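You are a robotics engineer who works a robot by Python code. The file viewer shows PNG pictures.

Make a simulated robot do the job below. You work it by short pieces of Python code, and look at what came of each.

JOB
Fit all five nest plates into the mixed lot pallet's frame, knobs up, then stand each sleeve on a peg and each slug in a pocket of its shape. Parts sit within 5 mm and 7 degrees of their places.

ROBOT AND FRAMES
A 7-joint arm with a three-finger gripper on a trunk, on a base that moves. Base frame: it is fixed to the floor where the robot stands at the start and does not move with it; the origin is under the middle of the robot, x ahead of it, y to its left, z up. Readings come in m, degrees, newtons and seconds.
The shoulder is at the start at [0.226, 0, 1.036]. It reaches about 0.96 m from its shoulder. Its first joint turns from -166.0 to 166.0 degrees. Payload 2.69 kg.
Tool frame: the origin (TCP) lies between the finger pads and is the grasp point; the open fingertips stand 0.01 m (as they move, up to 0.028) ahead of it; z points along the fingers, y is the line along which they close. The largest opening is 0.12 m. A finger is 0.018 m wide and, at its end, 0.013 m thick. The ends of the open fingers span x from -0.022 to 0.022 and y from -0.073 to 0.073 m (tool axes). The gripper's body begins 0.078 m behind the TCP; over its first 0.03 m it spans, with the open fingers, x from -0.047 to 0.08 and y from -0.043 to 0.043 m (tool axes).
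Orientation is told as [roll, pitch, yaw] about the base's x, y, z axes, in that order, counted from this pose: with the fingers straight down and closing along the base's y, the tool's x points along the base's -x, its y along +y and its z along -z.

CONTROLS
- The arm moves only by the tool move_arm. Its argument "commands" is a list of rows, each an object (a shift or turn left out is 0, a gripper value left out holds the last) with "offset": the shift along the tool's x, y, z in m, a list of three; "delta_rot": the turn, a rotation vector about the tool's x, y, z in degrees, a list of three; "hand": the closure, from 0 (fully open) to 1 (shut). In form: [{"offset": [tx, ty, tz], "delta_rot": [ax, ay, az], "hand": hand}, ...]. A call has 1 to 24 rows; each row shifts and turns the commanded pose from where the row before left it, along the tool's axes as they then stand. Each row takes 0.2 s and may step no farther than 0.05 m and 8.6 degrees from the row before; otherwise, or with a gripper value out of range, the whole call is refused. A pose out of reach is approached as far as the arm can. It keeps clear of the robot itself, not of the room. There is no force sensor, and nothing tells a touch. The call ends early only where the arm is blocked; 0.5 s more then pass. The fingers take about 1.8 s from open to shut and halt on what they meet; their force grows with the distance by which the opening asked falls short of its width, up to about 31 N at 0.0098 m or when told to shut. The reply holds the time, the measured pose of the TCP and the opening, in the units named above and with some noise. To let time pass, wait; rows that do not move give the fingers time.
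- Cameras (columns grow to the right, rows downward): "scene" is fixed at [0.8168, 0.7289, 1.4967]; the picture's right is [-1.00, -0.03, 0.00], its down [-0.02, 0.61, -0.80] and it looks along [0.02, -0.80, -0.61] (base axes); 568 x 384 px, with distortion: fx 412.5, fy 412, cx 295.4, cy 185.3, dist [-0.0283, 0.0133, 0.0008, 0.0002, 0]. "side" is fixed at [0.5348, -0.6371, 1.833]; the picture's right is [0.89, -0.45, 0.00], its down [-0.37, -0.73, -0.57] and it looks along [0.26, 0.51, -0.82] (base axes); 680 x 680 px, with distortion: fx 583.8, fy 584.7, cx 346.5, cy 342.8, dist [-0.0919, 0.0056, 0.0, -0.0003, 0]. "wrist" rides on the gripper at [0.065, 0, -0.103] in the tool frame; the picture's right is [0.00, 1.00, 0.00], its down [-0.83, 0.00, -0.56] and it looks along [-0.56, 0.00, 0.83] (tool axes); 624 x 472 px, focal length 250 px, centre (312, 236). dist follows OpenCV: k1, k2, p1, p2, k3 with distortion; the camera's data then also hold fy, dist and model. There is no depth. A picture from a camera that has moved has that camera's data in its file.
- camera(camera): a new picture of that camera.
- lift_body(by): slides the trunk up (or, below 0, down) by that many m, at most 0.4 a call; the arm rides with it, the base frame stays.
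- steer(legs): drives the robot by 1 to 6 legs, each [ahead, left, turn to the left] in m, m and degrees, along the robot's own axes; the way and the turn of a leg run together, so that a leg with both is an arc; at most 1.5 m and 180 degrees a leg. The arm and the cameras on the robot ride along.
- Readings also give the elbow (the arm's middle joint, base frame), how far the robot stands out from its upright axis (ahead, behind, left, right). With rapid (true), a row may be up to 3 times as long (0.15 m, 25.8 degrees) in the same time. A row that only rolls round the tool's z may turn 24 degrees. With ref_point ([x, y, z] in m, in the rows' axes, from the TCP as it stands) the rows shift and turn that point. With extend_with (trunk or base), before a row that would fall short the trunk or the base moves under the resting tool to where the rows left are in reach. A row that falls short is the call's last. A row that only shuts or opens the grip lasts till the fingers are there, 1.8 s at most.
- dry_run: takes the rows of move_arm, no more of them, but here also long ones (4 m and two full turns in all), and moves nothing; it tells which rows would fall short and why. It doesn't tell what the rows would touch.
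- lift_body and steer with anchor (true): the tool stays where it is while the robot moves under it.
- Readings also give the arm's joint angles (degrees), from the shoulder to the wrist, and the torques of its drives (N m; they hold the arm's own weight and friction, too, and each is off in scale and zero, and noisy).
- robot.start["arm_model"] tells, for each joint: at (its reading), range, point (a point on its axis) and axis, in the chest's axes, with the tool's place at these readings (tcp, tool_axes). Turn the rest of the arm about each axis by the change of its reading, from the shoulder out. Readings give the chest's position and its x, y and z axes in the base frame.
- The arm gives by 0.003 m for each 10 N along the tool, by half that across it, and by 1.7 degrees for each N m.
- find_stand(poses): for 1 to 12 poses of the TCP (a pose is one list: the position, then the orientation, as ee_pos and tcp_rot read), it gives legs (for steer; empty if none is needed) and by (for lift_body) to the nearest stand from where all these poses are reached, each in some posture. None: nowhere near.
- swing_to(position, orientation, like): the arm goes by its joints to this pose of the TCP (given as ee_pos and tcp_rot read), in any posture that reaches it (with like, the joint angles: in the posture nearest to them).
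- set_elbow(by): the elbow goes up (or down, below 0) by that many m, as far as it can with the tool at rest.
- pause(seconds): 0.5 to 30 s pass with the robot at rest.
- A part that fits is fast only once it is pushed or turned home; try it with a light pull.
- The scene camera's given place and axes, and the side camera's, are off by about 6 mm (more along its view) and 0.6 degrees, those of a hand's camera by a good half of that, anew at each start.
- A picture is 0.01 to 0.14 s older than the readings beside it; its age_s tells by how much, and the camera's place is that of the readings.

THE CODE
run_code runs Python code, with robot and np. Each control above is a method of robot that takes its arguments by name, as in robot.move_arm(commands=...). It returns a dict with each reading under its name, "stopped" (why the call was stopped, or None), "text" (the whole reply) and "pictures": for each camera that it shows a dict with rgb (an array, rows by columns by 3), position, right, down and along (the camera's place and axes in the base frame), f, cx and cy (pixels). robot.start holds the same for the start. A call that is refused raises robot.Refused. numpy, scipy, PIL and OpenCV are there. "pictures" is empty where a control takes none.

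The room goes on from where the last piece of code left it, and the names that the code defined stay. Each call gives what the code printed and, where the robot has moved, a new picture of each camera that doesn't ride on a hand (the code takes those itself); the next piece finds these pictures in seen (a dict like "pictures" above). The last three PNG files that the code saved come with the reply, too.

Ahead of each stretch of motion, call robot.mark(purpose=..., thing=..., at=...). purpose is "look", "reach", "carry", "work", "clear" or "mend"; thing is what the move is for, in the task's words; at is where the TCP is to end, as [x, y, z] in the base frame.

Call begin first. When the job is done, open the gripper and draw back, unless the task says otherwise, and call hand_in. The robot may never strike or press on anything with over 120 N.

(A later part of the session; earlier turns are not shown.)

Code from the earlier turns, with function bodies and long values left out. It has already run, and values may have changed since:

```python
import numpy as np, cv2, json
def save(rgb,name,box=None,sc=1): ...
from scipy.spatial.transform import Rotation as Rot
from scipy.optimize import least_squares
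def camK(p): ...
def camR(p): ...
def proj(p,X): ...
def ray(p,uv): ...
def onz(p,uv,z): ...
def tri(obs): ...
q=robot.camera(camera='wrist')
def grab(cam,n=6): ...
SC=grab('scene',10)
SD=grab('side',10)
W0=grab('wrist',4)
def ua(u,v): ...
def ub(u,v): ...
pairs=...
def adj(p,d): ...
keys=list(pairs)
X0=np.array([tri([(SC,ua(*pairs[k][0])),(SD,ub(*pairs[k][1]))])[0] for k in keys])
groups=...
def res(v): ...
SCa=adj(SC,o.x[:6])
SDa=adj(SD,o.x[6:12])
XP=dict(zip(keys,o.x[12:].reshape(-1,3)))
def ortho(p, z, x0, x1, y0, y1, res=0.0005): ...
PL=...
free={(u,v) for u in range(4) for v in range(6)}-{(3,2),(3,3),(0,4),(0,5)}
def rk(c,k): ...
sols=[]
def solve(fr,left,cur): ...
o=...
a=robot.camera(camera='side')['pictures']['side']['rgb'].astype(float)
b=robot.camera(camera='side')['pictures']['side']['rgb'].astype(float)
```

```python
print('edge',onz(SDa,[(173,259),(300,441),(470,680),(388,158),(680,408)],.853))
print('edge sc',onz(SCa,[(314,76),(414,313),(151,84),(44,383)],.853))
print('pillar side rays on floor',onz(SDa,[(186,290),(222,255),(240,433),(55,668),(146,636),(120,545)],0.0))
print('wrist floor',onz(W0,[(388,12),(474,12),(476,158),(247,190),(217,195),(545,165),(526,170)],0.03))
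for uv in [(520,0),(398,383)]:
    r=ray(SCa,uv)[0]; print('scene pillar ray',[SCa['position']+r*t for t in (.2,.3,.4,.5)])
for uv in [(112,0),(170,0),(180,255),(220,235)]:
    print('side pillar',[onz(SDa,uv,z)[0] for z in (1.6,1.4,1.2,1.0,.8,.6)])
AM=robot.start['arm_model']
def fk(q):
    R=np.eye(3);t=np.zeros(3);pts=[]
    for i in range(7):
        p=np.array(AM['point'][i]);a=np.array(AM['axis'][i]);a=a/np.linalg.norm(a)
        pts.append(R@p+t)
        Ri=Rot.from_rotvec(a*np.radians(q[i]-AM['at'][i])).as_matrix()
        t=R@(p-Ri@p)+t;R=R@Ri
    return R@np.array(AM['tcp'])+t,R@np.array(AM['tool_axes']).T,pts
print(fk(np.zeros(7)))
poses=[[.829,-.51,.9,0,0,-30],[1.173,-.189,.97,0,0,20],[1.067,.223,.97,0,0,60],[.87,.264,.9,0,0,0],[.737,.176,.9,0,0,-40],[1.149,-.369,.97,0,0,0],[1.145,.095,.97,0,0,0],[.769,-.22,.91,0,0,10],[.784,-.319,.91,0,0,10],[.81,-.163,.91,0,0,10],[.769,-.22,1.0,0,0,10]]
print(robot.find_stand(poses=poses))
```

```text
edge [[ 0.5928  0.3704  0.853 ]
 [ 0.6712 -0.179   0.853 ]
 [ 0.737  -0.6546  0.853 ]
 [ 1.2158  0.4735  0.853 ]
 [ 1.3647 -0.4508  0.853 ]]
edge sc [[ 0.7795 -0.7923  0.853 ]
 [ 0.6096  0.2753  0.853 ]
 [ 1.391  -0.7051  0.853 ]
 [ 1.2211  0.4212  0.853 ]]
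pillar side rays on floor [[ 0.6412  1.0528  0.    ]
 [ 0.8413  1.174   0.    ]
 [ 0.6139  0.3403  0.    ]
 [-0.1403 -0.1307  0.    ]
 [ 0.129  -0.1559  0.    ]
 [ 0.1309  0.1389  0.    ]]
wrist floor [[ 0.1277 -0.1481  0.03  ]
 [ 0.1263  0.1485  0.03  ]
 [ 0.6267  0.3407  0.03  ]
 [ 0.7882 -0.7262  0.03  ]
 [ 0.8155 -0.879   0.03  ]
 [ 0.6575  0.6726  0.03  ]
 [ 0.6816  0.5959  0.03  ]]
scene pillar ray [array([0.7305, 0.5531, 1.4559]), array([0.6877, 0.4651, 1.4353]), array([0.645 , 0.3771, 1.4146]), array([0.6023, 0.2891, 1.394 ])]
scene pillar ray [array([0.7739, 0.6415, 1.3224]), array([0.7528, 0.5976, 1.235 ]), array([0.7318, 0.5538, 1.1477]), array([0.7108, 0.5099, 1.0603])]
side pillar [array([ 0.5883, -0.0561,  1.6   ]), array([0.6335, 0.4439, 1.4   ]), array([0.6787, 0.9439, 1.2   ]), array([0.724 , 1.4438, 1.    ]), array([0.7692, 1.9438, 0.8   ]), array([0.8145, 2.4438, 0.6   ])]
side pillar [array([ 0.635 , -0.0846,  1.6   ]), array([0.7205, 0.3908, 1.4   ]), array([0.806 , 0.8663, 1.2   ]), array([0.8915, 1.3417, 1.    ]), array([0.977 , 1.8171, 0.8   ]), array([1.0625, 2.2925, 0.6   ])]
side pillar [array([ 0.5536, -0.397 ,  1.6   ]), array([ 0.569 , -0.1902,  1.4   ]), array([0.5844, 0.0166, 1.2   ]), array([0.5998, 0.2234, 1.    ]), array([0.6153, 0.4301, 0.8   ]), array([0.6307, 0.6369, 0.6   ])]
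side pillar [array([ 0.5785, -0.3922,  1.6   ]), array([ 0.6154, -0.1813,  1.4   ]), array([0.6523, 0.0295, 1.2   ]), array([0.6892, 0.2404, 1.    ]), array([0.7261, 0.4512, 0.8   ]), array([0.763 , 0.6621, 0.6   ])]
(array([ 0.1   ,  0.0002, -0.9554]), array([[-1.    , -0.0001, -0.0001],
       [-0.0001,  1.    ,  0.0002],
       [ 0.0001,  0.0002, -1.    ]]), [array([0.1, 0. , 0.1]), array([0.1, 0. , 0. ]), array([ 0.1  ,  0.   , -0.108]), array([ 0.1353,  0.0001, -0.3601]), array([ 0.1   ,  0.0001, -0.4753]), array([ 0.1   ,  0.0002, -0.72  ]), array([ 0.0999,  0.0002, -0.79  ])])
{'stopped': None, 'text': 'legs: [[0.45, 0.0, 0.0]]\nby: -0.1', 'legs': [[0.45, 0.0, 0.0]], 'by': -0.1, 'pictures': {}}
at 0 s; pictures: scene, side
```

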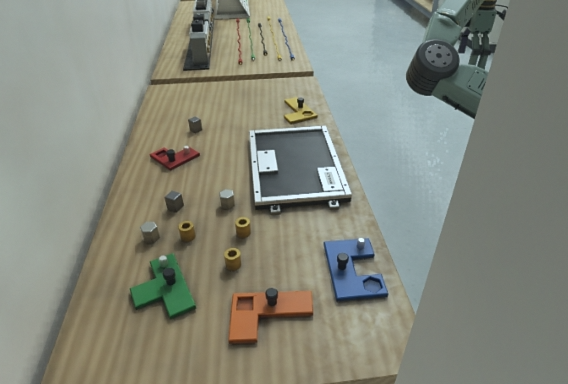

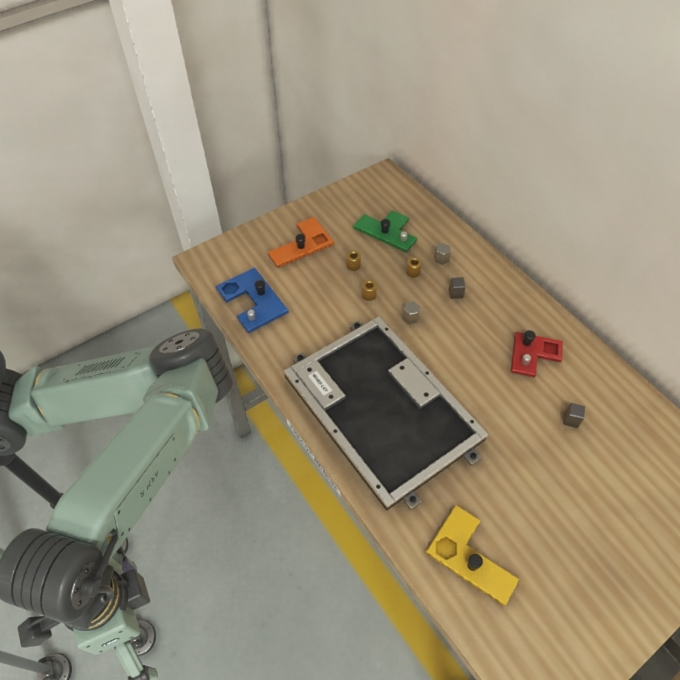

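```python
R0=np.diag([-1.,1,-1])
def Rtool(rpy): return Rot.from_euler('xyz',rpy,degrees=True).as_matrix()@R0
RNG=np.array(AM['range'])
def ik(pos,yaw,base,q0):
    h=np.radians(base[2]);Rb=Rot.from_rotvec([0,0,h]).as_matrix()
    ch=np.array([base[0],base[1],0])+Rb@np.array([.1262,0,1.0352])
    pt=Rb.T@(np.array(pos)-ch);Rt=Rb.T@Rtool([0,0,yaw])
    mid=RNG.mean(1);half=(RNG[:,1]-RNG[:,0])/2
    def f(q):
        p,R,_=fk(q)
        return np.r_[(p-pt)*1000,Rot.from_matrix(R@Rt.T).as_rotvec()*300,((q-mid)/half)**3*.3]
    o=least_squares(f,np.clip(q0,RNG[:,0]+.1,RNG[:,1]-.1),bounds=(RNG[:,0],RNG[:,1]))
    return o.x,np.linalg.norm(o.fun[:6]),Rb@fk(o.x)[2][3]+ch
PC=np.array([.8393,-.1838]);PA=8.8
def cell(u,v,a=None):
    a=np.radians(PA);d=np.array([(u-1.5)*.05,(v-2.5)*.05]);return PC+np.array([[np.cos(a),-np.sin(a)],[np.sin(a),np.cos(a)]])@d
seq=[('y',XP['ky'][:2],-45),('yp',cell(1,0),25),('r',XP['kr'][:2],20),('rp',cell(3,1),-20),('g',XP['kg'][:2],70),('gp',cell(1,2),-41),('o',XP['ko'][:2],0),('op',cell(1,3),7),('b',XP['kb'][:2],-20),('bp',cell(2,5),71),('q2',XP['q2'][:2],0),('h2',XP['h2'][:2],0),('gpeg',cell(0,2),9),('yhex',cell(0,0),9)]
for base in [(.31,-.12,0),(.33,-.15,8.8)]:
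    print(base);q=np.array(AM['at'])
    for n,xy,yaw in seq:
        for z in (.97,.89):
            q,e,el=ik([*xy,z],yaw,base,q); print(n,z,np.round(q),round(e,2),el)
```

```text
(0.31, -0.12, 0)
y 0.97 [  1. 105.  78. 100.  72.  99. 121.] 0.0 [ 0.8808 -0.1585  1.1385]
y 0.89 [ -0. 100.  85. 105.  79.  93. 120.] 0.0 [ 0.89   -0.1543  1.1025]
yp 0.97 [-34. 106.  69. 126.  65.  97.  59.] 0.0 [0.8387 0.0455 1.1448]
yp 0.89 [-34. 101.  79. 131.  75.  91.  58.] 0.0 [0.8469 0.05   1.109 ]
r 0.97 [-24. 105.  87.  59.  78. 101. 124.] 0.0 [ 0.8669 -0.0102  1.1324]
r 0.89 [-26.  99.  90.  65.  81.  94. 122.] 0.0 [0.87   0.0064 1.0945]
rp 0.97 [-43. 105.  72. 116.  69.  99. 123.] 0.0 [0.8116 0.0906 1.1387]
rp 0.89 [-44. 100.  81. 120.  77.  92. 122.] 0.0 [0.8166 0.0981 1.1037]
g 0.97 [-65. 106.  87.  62.  78. 100. 112.] 0.0 [0.7146 0.1788 1.1339]
g 0.89 [-67. 100.  90.  68.  81.  94. 109.] 0.0 [0.7072 0.193  1.096 ]
gp 0.97 [-53. 103.  63. 135.  61.  99. 134.] 0.0 [0.7691 0.1388 1.1335]
gp 0.89 [-54.  99.  75. 140.  73.  92. 133.] 0.0 [0.7727 0.1457 1.1012]
o 0.97 [-94.  90.  65.  99.  87. 115. 172.] 22.18 [0.5418 0.2414 1.0501]
o 0.89 [-98.  88.  75. 103.  90. 105. 172.] 22.65 [0.5215 0.2415 1.0307]
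op 0.97 [-65. 105.  62. 138.  59.  97.  95.] 0.0 [0.7092 0.1787 1.1433]
op 0.89 [-65. 100.  74. 144.  71.  91.  93.] 0.0 [0.7153 0.1856 1.1086]
b 0.97 [-111.   89.   59.  129.   72.  115.  172.] 49.43 [0.436  0.2274 1.0465]
b 0.89 [-112.   80.   68.  134.   83.  115.  172.] 52.38 [0.435  0.224  0.9871]
bp 0.97 [-82. 105.  65. 132.  62.  97.  54.] 0.0 [0.6148 0.2159 1.1443]
bp 0.89 [-82. 101.  77. 137.  73.  91.  53.] 0.0 [0.6178 0.2247 1.1089]
q2 0.97 [ -4. 105.  88.  50.  80. 101. 132.] 0.0 [ 0.8852 -0.1324  1.1297]
q2 0.89 [ -7.  99.  90.  57.  82.  95. 130.] 0.0 [ 0.8935 -0.1142  1.0917]
h2 0.97 [-49. 104.  85.  57.  81. 102. 171.] 0.0 [0.7926 0.1184 1.1262]
h2 0.89 [-51.  98.  88.  63.  83.  95. 168.] 0.0 [0.7871 0.135  1.0887]
gpeg 0.97 [-53. 105.  59. 141.  56.  96.  77.] 0.0 [0.766  0.1368 1.1454]
gpeg 0.89 [-51.  95.  71. 147.  71.  96.  73.] 2.61 [0.7872 0.137  1.078 ]
yhex 0.97 [-32. 105.  66. 131.  62.  97.  66.] 0.0 [0.8452 0.0327 1.1452]
yhex 0.89 [-32. 101.  77. 137.  73.  91.  65.] 0.0 [0.8541 0.0358 1.1096]
(0.33, -0.15, 8.8)
y 0.97 [ 11. 106.  77. 101.  72.  99. 119.] 0.0 [ 0.8971 -0.1611  1.139 ]
y 0.89 [ 10. 100.  84. 106.  79.  92. 117.] 0.0 [ 0.9064 -0.1575  1.103 ]
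yp 0.97 [-24. 106.  68. 127.  64.  97.  56.] 0.0 [0.8588 0.0446 1.145 ]
yp 0.89 [-24. 101.  78. 133.  74.  91.  54.] 0.0 [0.8674 0.0487 1.1092]
r 0.97 [-18. 106.  86.  65.  78. 100. 120.] 0.0 [0.8786 0.0089 1.134 ]
r 0.89 [-20. 100.  89.  70.  81.  94. 118.] 0.0 [0.8818 0.0238 1.0962]
rp 0.97 [-34. 105.  71. 118.  68.  98. 121.] 0.0 [0.8282 0.0959 1.1393]
rp 0.89 [-35. 100.  81. 123.  76.  92. 119.] 0.0 [0.8335 0.103  1.1044]
g 0.97 [-60. 106.  85.  68.  77. 100. 109.] 0.0 [0.7128 0.1936 1.1353]
g 0.89 [-62. 100.  89.  73.  81.  94. 107.] 0.0 [0.7062 0.2066 1.0976]
gp 0.97 [-44. 103.  61. 137.  60.  99. 131.] 0.0 [0.7885 0.1412 1.1344]
gp 0.89 [-44.  99.  74. 143.  72.  92. 130.] 0.0 [0.7926 0.1478 1.102 ]
o 0.97 [-88.  90.  64. 101.  86. 115. 172.] 19.21 [0.5428 0.2459 1.0498]
o 0.89 [-91.  87.  74. 106.  90. 107. 172.] 20.43 [0.5244 0.245  1.0237]
op 0.97 [-56. 105.  60. 140.  57.  97.  92.] 0.0 [0.7261 0.1834 1.144 ]
op 0.89 [-56. 100.  73. 146.  70.  91.  90.] 0.0 [0.7328 0.19   1.1092]
b 0.97 [-105.   89.   58.  131.   70.  115.  172.] 50.0 [0.4384 0.2274 1.0462]
b 0.89 [-105.   80.   68.  136.   82.  115.  172.] 52.99 [0.4374 0.2238 0.9873]
bp 0.97 [-75. 105.  64. 135.  61.  97.  53.] 0.0 [0.6225 0.2224 1.1449]
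bp 0.89 [-75. 101.  76. 140.  72.  91.  51.] 0.0 [0.626  0.2312 1.1096]
q2 0.97 [  3. 105.  87.  56.  79. 101. 128.] 0.0 [ 0.9023 -0.1141  1.1315]
q2 0.89 [  0.  99.  90.  62.  82.  94. 126.] 0.0 [ 0.9102 -0.0983  1.0935]
h2 0.97 [-43. 104.  84.  63.  80. 102. 167.] 0.0 [0.7943 0.1385 1.1273]
h2 0.89 [-46.  99.  88.  69.  83.  95. 165.] 0.0 [0.7895 0.1533 1.0901]
gpeg 0.97 [-43. 105.  57. 143.  55.  96.  73.] 0.0 [0.7886 0.1363 1.1459]
gpeg 0.89 [-32.  77.  64. 147.  73. 115.  64.] 13.12 [0.8423 0.0926 0.9699]
yhex 0.97 [-21. 105.  65. 133.  61.  97.  63.] 0.0 [0.8667 0.0283 1.1454]
yhex 0.89 [-21. 101.  76. 139.  73.  91.  61.] 0.0 [0.8759 0.0308 1.1099]
at 0 s; pictures: none, as the robot has not moved
```

```python
robot.mark(purpose='reach',thing='yellow nest plate',at=[0.829,-0.510,0.895])
r=robot.steer(legs=[[0.298,-0.12,0]])
print(r['text']); LAST=r
W1=grab('wrist',6); print({k:v for k,v in W1.items() if k!='rgb'})
save(W1['rgb'],'w.png',None,2)
```

```text
clock: 2.4
ee_pos: [0.6462, -0.5299, 1.0745]
tcp_rot: [0.0, -0.1, -0.2]
grip_width: 0.1199
joint angles: [19.7, 105.1, 60.2, 101.6, 67.3, 114.7, 49.7]
joint torques: [-1.51, 16.74, -7.22, -4.66, 0.11, 0.2, 0.03]
elbow: [0.831, -0.2648, 1.1447]
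trunk travel left (down, up): [-0.613, 0.0]
robot x, y, heading: [0.294, -0.1192, -0.1]
stands out: [0.606, 0.306, 0.306, 0.492]
chest position: [0.4177, -0.1196, 1.0364]
chest axes: [[1.0, -0.0031, -0.0002], [0.0031, 1.0, 0.0001], [0.0002, -0.0001, 1.0]]
{'position': array([ 0.5811, -0.5317,  1.1759]), 'right': array([-0.0019,  1.    , -0.0014]), 'down': array([0.8309, 0.0024, 0.5563]), 'along': array([ 0.5563, -0.0001, -0.8309]), 'f': 250.2, 'cx': 312.0, 'cy': 236.0, 'age_s': 0.038, 'allpos': array([[ 0.5811, -0.5317,  1.1759],
       [ 0.5811, -0.5317,  1.1759],
       [ 0.5811, -0.5317,  1.1759],
       [ 0.5811, -0.5317,  1.1759],
       [ 0.5811, -0.5317,  1.1759],
       [ 0.5811, -0.5317,  1.1759]])}
at 2 s; pictures: scene, side, w.png
```

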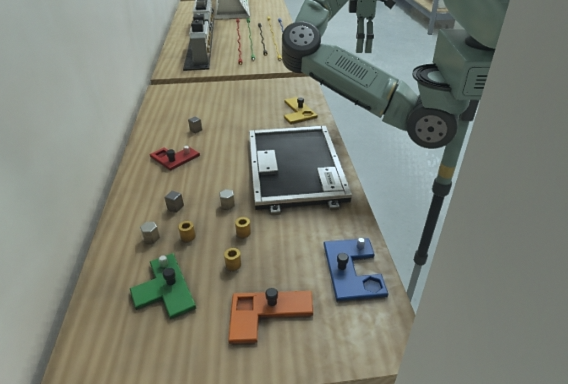

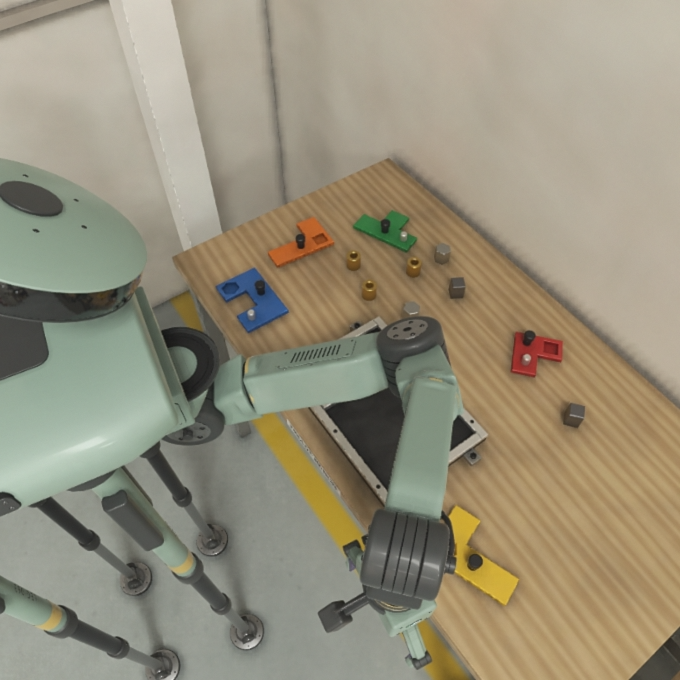

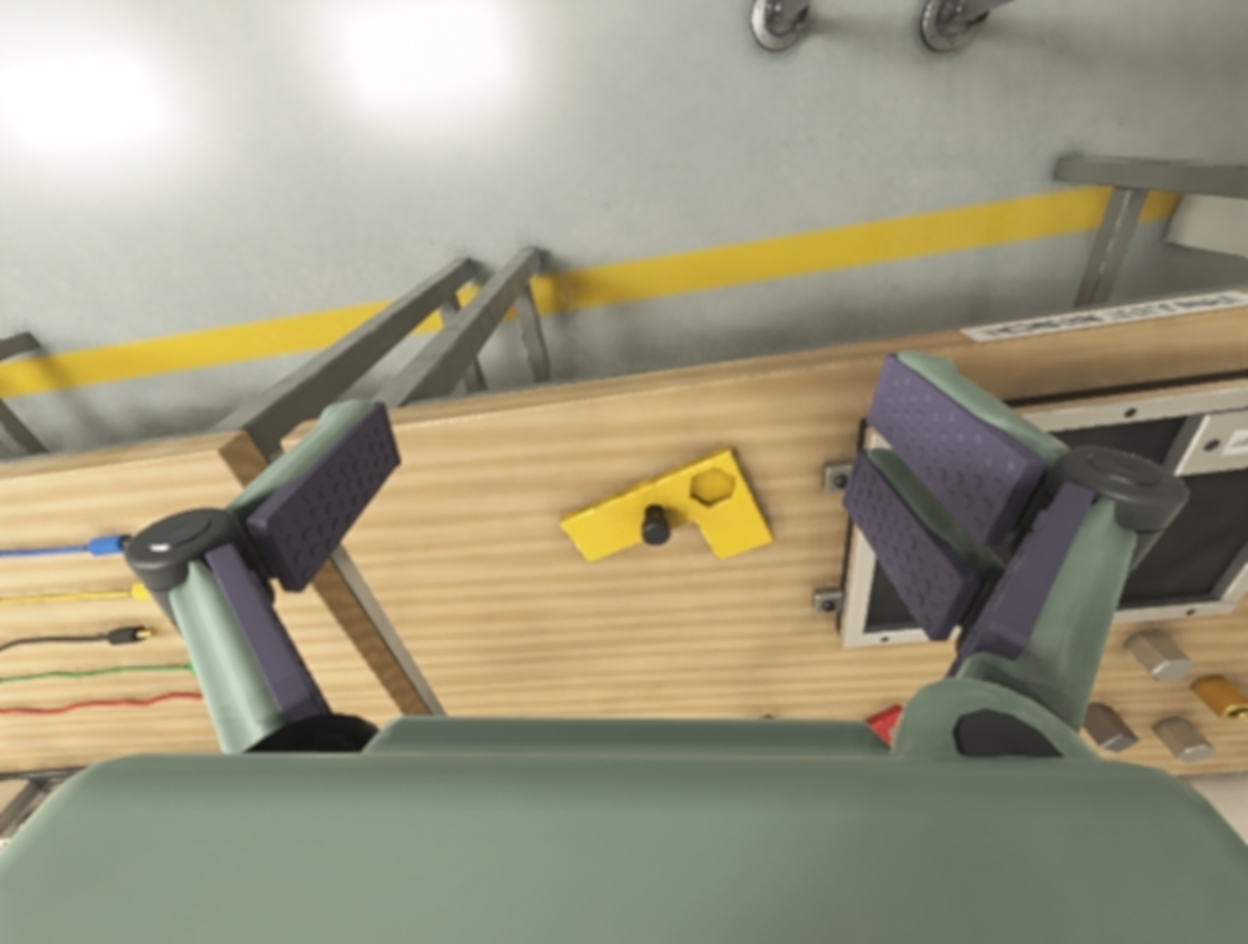

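```python
CMD=dict(p=np.array([.646,-.531,1.0735]),R=Rtool([0,0,-.15]),h=0.)
LOG=[]
def rpy(R): return Rot.from_matrix(R@R0.T).as_euler('xyz',degrees=True)
def curve(pts,rad):
    pts=[np.array(p,float) for p in pts];out=[pts[0]]
    for i in range(1,len(pts)-1):
        a,b,c=pts[i-1],pts[i],pts[i+1]
        ra=min(rad,np.linalg.norm(b-a)*(.7 if i==1 else .5));rc=min(rad,np.linalg.norm(c-b)*(.7 if i==len(pts)-2 else .5))
        A=b+(a-b)/max(np.linalg.norm(a-b),1e-9)*ra;C=b+(c-b)/max(np.linalg.norm(c-b),1e-9)*rc
        for t in np.linspace(0,1,15): out.append((1-t)**2*A+2*t*(1-t)*b+t*t*C)
    out.append(pts[-1]);out=np.array(out)
    s=np.r_[0,np.cumsum(np.linalg.norm(np.diff(out,axis=0),axis=1))]
    return out,s
def prof(n,ramp=.25):
    t=(np.arange(n)+.5)/n;v=np.minimum(1,np.minimum(t,1-t)/ramp+.12);return np.cumsum(v)/v.sum()
def plan(pts,R=None,hand=None,vmax=.045,wmax=8.2,rad=.05,rspan=(0,1),hspan=(0,1),nmin=2):
    R=CMD['R'] if R is None else R
    C,s=curve([CMD['p']]+list(pts),rad);rv=Rot.from_matrix(CMD['R'].T@R).as_rotvec()
    for n in range(nmin,60):
        u=prof(n);P=np.c_[[np.interp(u*s[-1],s,C[:,k]) for k in range(3)]].T
        t=np.arange(1,n+1)/n
        w=np.interp(np.clip((t-rspan[0])/(rspan[1]-rspan[0]),0,1),np.linspace(0,1,41),np.r_[0,prof(40,.15)])
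        if np.linalg.norm(np.diff(np.r_[[CMD['p']],P],axis=0),axis=1).max()<=vmax and np.degrees(np.linalg.norm(rv))*np.diff(np.r_[0,w]).max()<=wmax: break
    rows=[];p=CMD['p'];Rc=CMD['R']
    for i in range(n):
        Rn=CMD['R']@Rot.from_rotvec(rv*w[i]).as_matrix()
        row=dict(offset=(Rc.T@(P[i]-p)).tolist(),delta_rot=np.degrees(Rot.from_matrix(Rc.T@Rn).as_rotvec()).tolist())
        if hand is not None: row['hand']=float(CMD['h']+(hand-CMD['h'])*np.clip((t[i]-hspan[0])/(hspan[1]-hspan[0]),0,1))
        rows.append(row);p=P[i];Rc=Rn
    return rows,P,Rc
def send(rows,quiet=False):
    global LAST
    for i in range(0,len(rows),24):
        part=rows[i:i+24]
        r=robot.move_arm(commands=part);LAST=r
        for w in part:
            CMD['p']=CMD['p']+CMD['R']@np.array(w.get('offset',[0,0,0]));CMD['R']=CMD['R']@Rot.from_rotvec(np.radians(w.get('delta_rot',[0,0,0]))).as_matrix()
            if 'hand' in w: CMD['h']=w['hand']
        LOG.append((dict(CMD),{k:v for k,v in r.items() if k!='pictures'}))
        if r['stopped']: print('STOPPED',r['text']);raise RuntimeError('stopped')
    if not quiet: print('n',len(rows),'cmd',CMD['p'],np.round(rpy(CMD['R']),2),'| ee',r['ee_pos'],r['tcp_rot'],'grip',r['grip_width'],'\n   q',r['joint angles'],'tau',r['joint torques'],'elbow',r['elbow'],'t',r['clock'])
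    return r
def go(pts,yaw=None,R=None,**k):
    if yaw is not None: R=Rtool([0,0,yaw])
    rows,P,Rc=plan(pts,R,**k);return send(rows)
def look(name=None,n=5):
    p=grab('wrist',n);p['cmd']=dict(CMD);p['read']={k:v for k,v in LAST.items() if k!='pictures'}
    if name: IM[name]=p
    return p
IM={};W1['cmd']=dict(CMD);W1['read']={k:v for k,v in LAST.items() if k!='pictures'};IM['w1']=W1
print(onz(W1,[(327.5,265.5)],.8927))
rows,P,_=plan([[.80,-.513,1.01],[.829,-.511,.955]],Rtool([0,0,-10]),hand=.6)
print(P);print(robot.dry_run(commands=rows)['text'])
r=send(rows);print(r['text'], r['pictures'].keys())
p=look('y_hover');save(p['rgb'],'w.png',None,2);print({k:v for k,v in p.items() if k in('position','right','down','along')})
```

```text
[[ 0.8231 -0.5087  0.8927]]
[[ 0.6606 -0.5293  1.0675]
 [ 0.6958 -0.5252  1.053 ]
 [ 0.7319 -0.521   1.0381]
 [ 0.7676 -0.5168  1.0226]
 [ 0.7992 -0.5134  0.9999]
 [ 0.8216 -0.5115  0.9691]
 [ 0.829  -0.511   0.955 ]]
every row is in reach
n 7 cmd [ 0.829 -0.511  0.955] [  0.   0. -10.] | ee [0.8288, -0.5107, 0.9552] [0.1, 0.1, -9.7] grip 0.048 
   q [0.6, 101.8, 77.6, 98.5, 76.1, 100.3, 87.9] tau [-1.29, 18.82, -8.72, -3.56, 0.19, 0.18, -0.03] elbow [0.8653, -0.1584, 1.1197] t 4.4
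clock: 4.4
ee_pos: [0.8288, -0.5107, 0.9552]
tcp_rot: [0.1, 0.1, -9.7]
grip_width: 0.048
joint angles: [0.6, 101.8, 77.6, 98.5, 76.1, 100.3, 87.9]
joint torques: [-1.29, 18.82, -8.72, -3.56, 0.19, 0.18, -0.03]
elbow: [0.8653, -0.1584, 1.1197]
joints allow a turn about the tool's z of: [80.0, -270.0]
trunk travel left (down, up): [-0.613, 0.0]
robot x, y, heading: [0.2944, -0.1194, -0.1]
stands out: [0.64, 0.306, 0.306, 0.436]
chest position: [0.418, -0.1197, 1.0366]
chest axes: [[1.0, -0.0031, 0.0001], [0.0031, 1.0, 0.0], [-0.0001, 0.0, 1.0]] dict_keys([])
{'position': array([ 0.7663, -0.5001,  1.0575]), 'right': array([0.1646, 0.9863, 0.0024]), 'down': array([ 0.8208, -0.1383,  0.5542]), 'along': array([ 0.547 , -0.0892, -0.8324])}
at 4 s; pictures: scene, side, w.png
```

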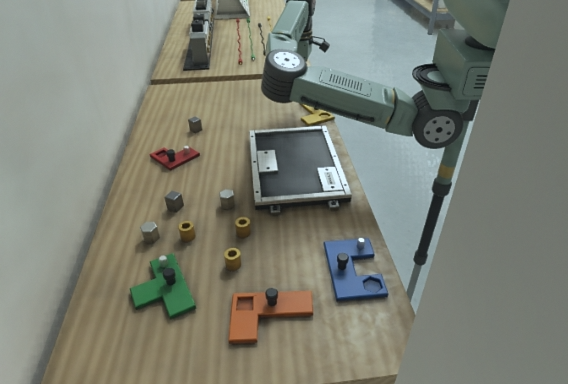

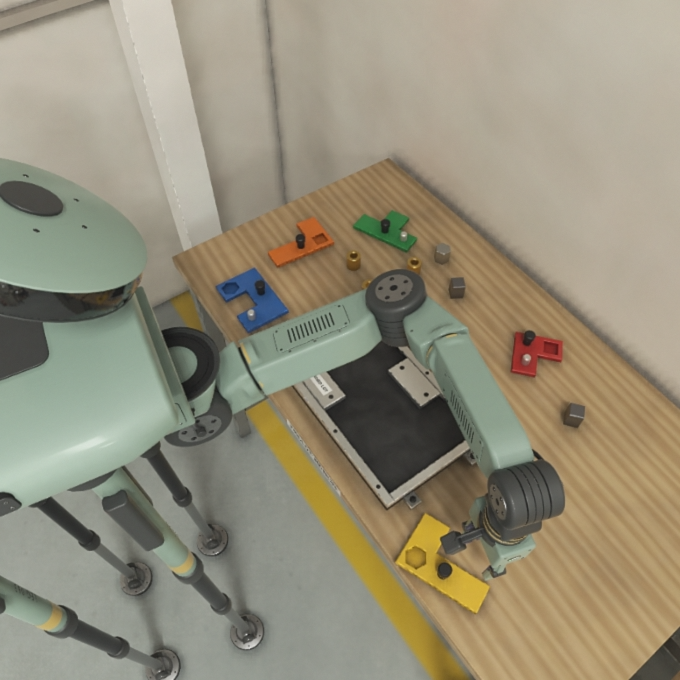

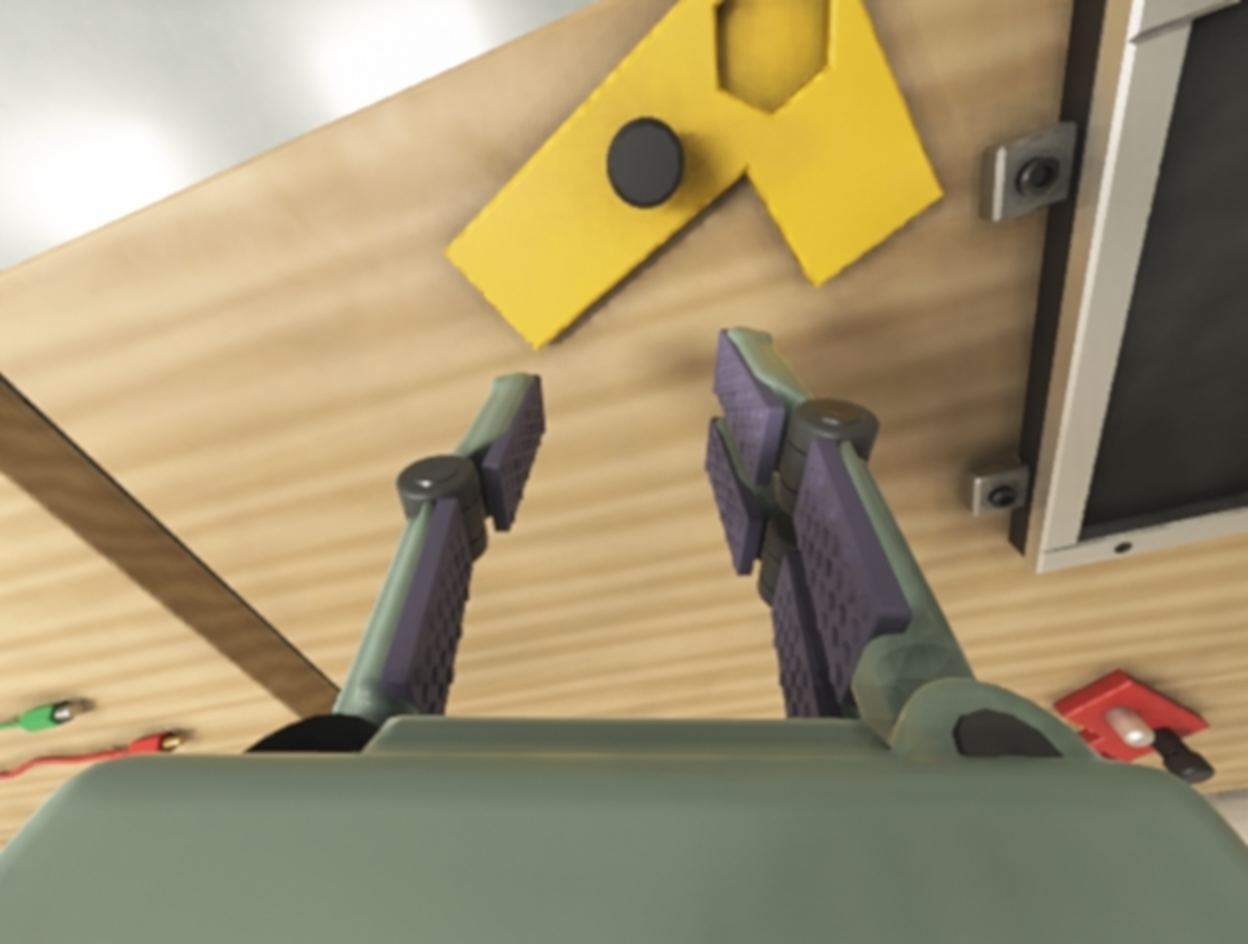

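```python
src=r'''
import numpy as np, cv2
from scipy.ndimage import map_coordinates, gaussian_filter1d
from scipy.spatial.transform import Rotation as Rot
from scipy.optimize import least_squares
def rz(a):
    a=np.radians(a);return np.array([[np.cos(a),-np.sin(a),0],[np.sin(a),np.cos(a),0],[0,0,1.]])
def ngon(n,r,c=(0,0),a0=0):
    a=np.radians(a0)+np.arange(n)*2*np.pi/n;return np.c_[c[0]+r*np.cos(a),c[1]+r*np.sin(a)]
def rect(x0,x1,y0,y1): return np.array([[x0,y0],[x1,y0],[x1,y1],[x0,y1]],float)
def outline(cells):
    E={}
    for u,v in cells:
        c=[(2*u-1,2*v-1),(2*u+1,2*v-1),(2*u+1,2*v+1),(2*u-1,2*v+1)]
        for i in range(4):
            a,b=c[i],c[(i+1)%4]
            if (b,a) in E: del E[(b,a)]
            else: E[(a,b)]=1
    nx={a:b for a,b in E};s=min(nx);P=[s]
    while nx[P[-1]]!=s: P.append(nx[P[-1]])
    P=np.array(P,float)/2;V=[];N=[]
    for i in range(len(P)):
        d0=P[i]-P[i-1];d1=P[(i+1)%len(P)]-P[i]
        if abs(d0@d1)<.5: V.append(P[i]);N.append(np.array([-d0[1],d0[0]])+np.array([-d1[1],d1[0]]))
    return np.array(V),np.array(N)
_OL={}
def polyE(V,z,tag,m=None):
    return [('l',np.r_[V[i],z],np.r_[V[(i+1)%len(V)],z],tag) for i in range(len(V))]
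def vertE(V,z0,z1,tag): return [('l',np.r_[v,z0],np.r_[v,z1],tag) for v in V]
def model(name,G):
    "edges and convex solids in the object's frame (z=0 underside)"
    E=[];S=[];kind=name.split('_')[0];P=G['P']
    if kind in PL:
        d=PL[kind];tp=G['tp']
        if kind not in _OL: _OL[kind]=outline(d['cells'])
        V,N=_OL[kind];V=V*P+N*G['g']
        E+=polyE(V,tp,'top')+polyE(V,0,'bot')
        for u,v in d['cells']:
            h=lambda du,dv:P/2-(0 if (u+du,v+dv) in d['cells'] else G['g'])
            S.append((rect(u*P-h(-1,0),u*P+h(1,0),v*P-P/2+G['g'],v*P+P/2-G['g']),0,tp))
            S.append((rect(u*P-P/2+G['g'],u*P+P/2-G['g'],v*P-h(0,-1),v*P+h(0,1)),0,tp))
        k=np.array([G['kx_'+kind],G['ky_'+kind]]);zk=tp+G['kh']
        E+=[('c',np.r_[k,zk],G['kr'],'knob'),('c',np.r_[k,zk-G['khh']],G['kr'],'knobb'),('s',np.r_[k,zk-G['khh']],(G['kr'],G['khh']),'knobs'),('s',np.r_[k,tp],(G['ks'],G['kh']-G['khh']),'stem'),('c',np.r_[k,tp],G['ks'],'stemb')]
        S+=[(ngon(20,G['kr'],k),zk-G['khh'],zk),(ngon(20,G['ks'],k),tp,zk)]
        for (u,v),f in d['feat'].items():
            c=np.array([u*P,v*P])
            if f=='peg':
                E+=[('s',np.r_[c,tp],(G['pr'],G['ph']-.003),'pegs'),('c',np.r_[c,tp],G['pr'],'pegb')];S.append((ngon(20,G['pr'],c),tp,tp+G['ph']))
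            elif f=='sq': E+=polyE(ngon(4,G['psq']/2**.5,c,45),tp,'pocket')
            else: E+=polyE(ngon(6,G['phex']/3**.5,c,G['ha_'+kind]),tp,'pocket')
    elif kind=='sleeve':
        h=G['sh'];E+=[('c',np.array([0,0,h]),G['sr'],'stop'),('c',np.array([0,0,h]),G['si'],'sin'),('c',np.zeros(3),G['sr'],'sbot'),('s',np.zeros(3),(G['sr'],h),'sside')];S.append((ngon(24,G['sr']),0,h))
    elif kind in('hex','sq'):
        V=ngon(6,G['hw']/3**.5) if kind=='hex' else ngon(4,G['qw']/2**.5,a0=45);h=G['hh'] if kind=='hex' else G['qh']
        E+=polyE(V,h,'stop')+polyE(V,0,'sbot')+vertE(V,0,h,'sside');S.append((V,0,h))
    elif kind=='pallet':
        # z=0 is the frame's floor
        a=2*P+G['fg'];b=3*P+G['fg'];w=G['fw'];h=G['fh'];g=G['bg']
        inner=np.array([[-a,-b],[a,-b],[a,-P+g],[P+g,-P+g],[P+g,P-g],[a,P-g],[a,b],[-P-g,b],[-P-g,P+g],[-a,P+g]])
        E+=polyE(inner,h,'fin')+polyE(inner,0,'finb')+polyE(rect(-a-w,a+w,-b-w,b+w),h,'fout')
        S+=[(rect(-a-w,-a,-b-w,b+w),-.012,h),(rect(a,a+w,-b-w,b+w),-.012,h),(rect(-a,a,-b-w,-b),-.012,h),(rect(-a,a,b,b+w),-.012,h),(rect(P+g,a,-P+g,P-g),0,h),(rect(-a,-P-g,P+g,b),0,h),(rect(-a,a,-b,b),-.012,-.0003)]
        for su in(-1,1):
            for v in(-1,0,1): E.append(('c',np.array([su*G['scu'],v*G['scv'],h+G['sch']]),G['scr'],'screw'))
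    return E,S
def blocked(X,C,solids,eps=.0009):
    "is the segment from X to the camera C cut by a solid (R,t,V,z0,z1)?"
    out=np.zeros(len(X),bool)
    for R,t,V,z0,z1 in solids:
        x=(X-t)@R;c=(C-t)@R;d=c-x
        e=np.roll(V,-1,0)-V;n=np.c_[e[:,1],-e[:,0]];n/=np.linalg.norm(n,axis=1,keepdims=True)
        N=np.r_[np.c_[n,np.zeros(len(n))],[[0,0,1],[0,0,-1]]];o=np.r_[(n*V).sum(1),z1,-z0]-1.5e-4
        num=o-x@N.T;den=d@N.T
        with np.errstate(all='ignore'): tt=num/den
        lo=np.where(den<0,tt,-np.inf).max(1);hi=np.where(den>0,tt,np.inf).min(1)
        out|=(np.minimum(hi,1)-np.maximum(lo,0))*np.linalg.norm(d,axis=1)>eps*.1
    return out
def epts(e,t,cl):
    "points and tangents (object frame) of edge e at parameters t; cl: camera in the object frame"
    if e[0]=='l': return e[1]+np.outer(t,e[2]-e[1]),np.tile((e[2]-e[1])/np.linalg.norm(e[2]-e[1]),(len(t),1))
    if e[0]=='c':
        a=t*2*np.pi;return e[1]+e[2]*np.c_[np.cos(a),np.sin(a),0*a],np.c_[-np.sin(a),np.cos(a),0*a]
    r,h=e[2];d=cl[:2]-e[1][:2];D=np.hypot(*d);a=np.arctan2(d[1],d[0])+np.sign(t)*np.arccos(min(1,r/D))
    return e[1]+np.c_[r*np.cos(a),r*np.sin(a),np.abs(t)*h],np.tile([0,0,1.],(len(t),1))
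def world_solids(poses,G):
    return [(R,t,V,z0,z1) for n,(R,t) in poses.items() for V,z0,z1 in model(n,G)[1]]
def measure(p,cam,poses,G,names,search=3,step=3.,tags=None,skip=(),mask=None,minG=4,extra=()):
    img=p['rgb'].astype(np.float32);H,W=img.shape[:2];sol=world_solids(poses,G)+list(extra);C=cam['position'];obs=[]
    for n in names:
        R,t=poses[n];cl=(C-t)@R;E,_=model(n,G);recs=[]
        if (t-C)@cam['along']<.02: continue
        for i,e in enumerate(E):
            if e[0]=='l': tt=np.linspace(0,1,9)
            elif e[0]=='c': tt=np.linspace(0,1,17)
            else: tt=np.linspace(.01,1,5)
            X=epts(e,tt,cl)[0]@R.T+t
            if ((X-C)@cam['along']).min()<.02: continue
            L=np.linalg.norm(np.diff(proj(cam,X),axis=0),axis=1).sum()
            if e[0]=='c': k=int(min(60,max(8,L/step*1.5)));tt=(np.arange(k)+.5)/k
            else:
                if L<7: continue
                k=int(min(80,max(2,(L-5)/step)));tt=np.linspace(2.5/L,1-2.5/L,k)
                if e[0]=='s': tt=np.r_[tt,-tt]
            x,d=epts(e,tt,cl);recs.append((np.full(len(tt),i),tt,x@R.T+t,d@R.T))
        if not recs: continue
        I,T,X,D=[np.concatenate(z) for z in zip(*recs)]
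        uv=proj(cam,X);tg=proj(cam,X+D*1e-4)-uv;tg/=np.linalg.norm(tg,axis=1,keepdims=True)+1e-12;nm=np.c_[-tg[:,1],tg[:,0]]
        m=search+3;ok=(uv[:,0]>m)&(uv[:,0]<W-1-m)&(uv[:,1]>m)&(uv[:,1]<H-1-m)
        if mask is not None: ok&=~mask[np.clip(np.round(uv[:,1]).astype(int),0,H-1),np.clip(np.round(uv[:,0]).astype(int),0,W-1)]
        if ok.any(): ok[ok]&=~blocked(X[ok],C,sol)
        I,T,uv,tg,nm=I[ok],T[ok],uv[ok],tg[ok],nm[ok]
        if not len(I): continue
        # drop samples that have another visible, parallel edge of the object very near
        dd=uv[None]-uv[:,None];dn=np.abs((dd*nm[:,None]).sum(2));dt=np.abs((dd*tg[:,None]).sum(2))
        near=((dn<2.2)&(dt<step*.7)&(I[None]!=I[:,None])&(np.abs(tg@tg.T)>.9)&(dn>.5)).any(1)
        use=~near&np.array([(tags is None or E[i][3] in tags) and E[i][3] not in skip for i in I])
        I,T,uv,tg,nm=I[use],T[use],uv[use],tg[use],nm[use]
        if not len(I): continue
        s=np.arange(-search-2,search+2.01,.25);pr=0
        for o in(-1,0,1):
            q=uv[:,None]+nm[:,None]*s[None,:,None]+tg[:,None]*o*.8
            pr=pr+cv2.remap(img,q[...,0].astype(np.float32),q[...,1].astype(np.float32),cv2.INTER_CUBIC)/3
        g=np.linalg.norm(gaussian_filter1d(pr,2,axis=1,order=1),axis=2)*4/3**.5
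        pk=np.zeros_like(g,bool);pk[:,1:-1]=(g[:,1:-1]>=g[:,:-2])&(g[:,1:-1]>g[:,2:]);pk&=np.abs(s)<=search
        sc=np.where(pk,g*np.exp(-(s/search)**2),0);j=np.clip(sc.argmax(1),1,len(s)-2);a=np.arange(len(j))
        g0,g1,g2=g[a,j-1],g[a,j],g[a,j+1];off=s[j]+.25*np.clip(.5*(g0-g2)/np.minimum(g0-2*g1+g2,-1e-6),-1,1)
        ok=(sc[a,j]>0)&(g1>minG)
        for i in np.unique(I[ok]):
            w=ok&(I==i);obs.append(dict(n=n,i=i,tag=E[i][3],t=T[w],uv=uv[w]+nm[w]*off[w,None],nm=nm[w],g=g1[w]))
    return obs
def eres(obs,cam,poses,G,cache=None):
    if not obs: return np.zeros(0)
    cache={} if cache is None else cache;X=[]
    for o in obs:
        if o['n'] not in cache: cache[o['n']]=model(o['n'],G)[0]
        R,t=poses[o['n']];X.append(epts(cache[o['n']][o['i']],o['t'],(cam['position']-t)@R)[0]@R.T+t)
    return ((proj(cam,np.concatenate(X))-np.concatenate([o['uv'] for o in obs]))*np.concatenate([o['nm'] for o in obs])).sum(1)
def overlay(p,cam,poses,G,name,box=None,sc=2,obs=None,mask=None):
    im=np.clip(p['rgb'],0,255).astype(np.uint8).copy();H,W=im.shape[:2]
    if mask is not None: im[mask]=im[mask]*.75
    box=box or (0,0,W,H);im=cv2.resize(im[box[1]:box[3],box[0]:box[2]],None,fx=sc,fy=sc,interpolation=cv2.INTER_CUBIC)
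    sol=world_solids(poses,G);C=cam['position']
    def dots(uv,col):
        q=np.round((uv-box[:2]+.5)*sc-.5).astype(int);ok=(q[:,0]>=0)&(q[:,1]>=0)&(q[:,0]<im.shape[1])&(q[:,1]<im.shape[0]);im[q[ok,1],q[ok,0]]=col
    for n,(R,t) in poses.items():
        X=[]
        for e in model(n,G)[0]:
            k=int(np.linalg.norm(e[2]-e[1])/.0007)+2 if e[0]=='l' else 70
            X.append(epts(e,np.linspace(-1 if e[0]=='s' else 0,1,k),(C-t)@R)[0]@R.T+t)
        X=np.concatenate(X);X=X[(X-C)@cam['along']>.02]
        if len(X): dots(proj(cam,X[~blocked(X,C,sol)]),(255,0,255))
    for o in obs or []:
        for d in((0,0),(1,0),(0,1),(1,1)): dots(o['uv']+(np.array(d)-.5)/sc,(0,255,255))
    cv2.imwrite(name,im[...,::-1])
'''
exec(src)
G=dict(P=.05,g=.001,tp=.009,kh=.031,khh=.012,kr=.011,ks=.008,pr=.007,ph=.021,psq=.029,phex=.033,ha_yellow=30,ha_blue=30,sh=.035,sr=.015,si=.0085,hw=.030,hh=.035,qw=.026,qh=.04,fg=.0005,bg=.0005,fw=.016,fh=.012,scu=.108,scv=.129,sch=.0005,scr=.0035,zt=.853,zf=.8655)
for k in PL: G['kx_'+k]=0.;G['ky_'+k]=0.
G.update(kx_yellow=.008,ky_yellow=.008,kx_orange=.008,ky_orange=.008,kx_green=.008,kx_blue=-.008,kx_red=.008,ky_red=-.008)
# initial poses x,y,yaw
def fromknob(n,k,a): return [*(k[:2]-(rz(a)@[G['kx_'+n],G['ky_'+n],0])[:2]),a]
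OB={'pallet':[*PC,PA],'yellow':fromknob('yellow',XP['ky'],28.5),'orange':fromknob('orange',XP['ko'],3),'green':fromknob('green',XP['kg'],30),'blue':fromknob('blue',XP['kb'],7),'red':fromknob('red',XP['kr'],-41),
 'sleeve_1':[*XP['s1'][:2],0],'sleeve_2':[*XP['s2'][:2],0],'sleeve_3':[*XP['s3'][:2],0],'hex_1':[*XP['h1'][:2],10],'hex_2':[*XP['h2'][:2],0],'sq_1':[*XP['q1'][:2],-25],'sq_2':[*XP['q2'][:2],35]}
def mkposes(OB,G,onp=()):
    return {n:(rz(v[2]),np.array([v[0],v[1],G['zf'] if n=='pallet' or n in onp else G['zt']])) for n,v in OB.items()}
overlay(SD,SDa,mkposes(OB,G),G,'a.png',(200,190,610,620),3);overlay(SC,SCa,mkposes(OB,G),G,'b.png',(110,80,410,360),4)
```

```text
at 4 s; pictures: a.png, b.png
```

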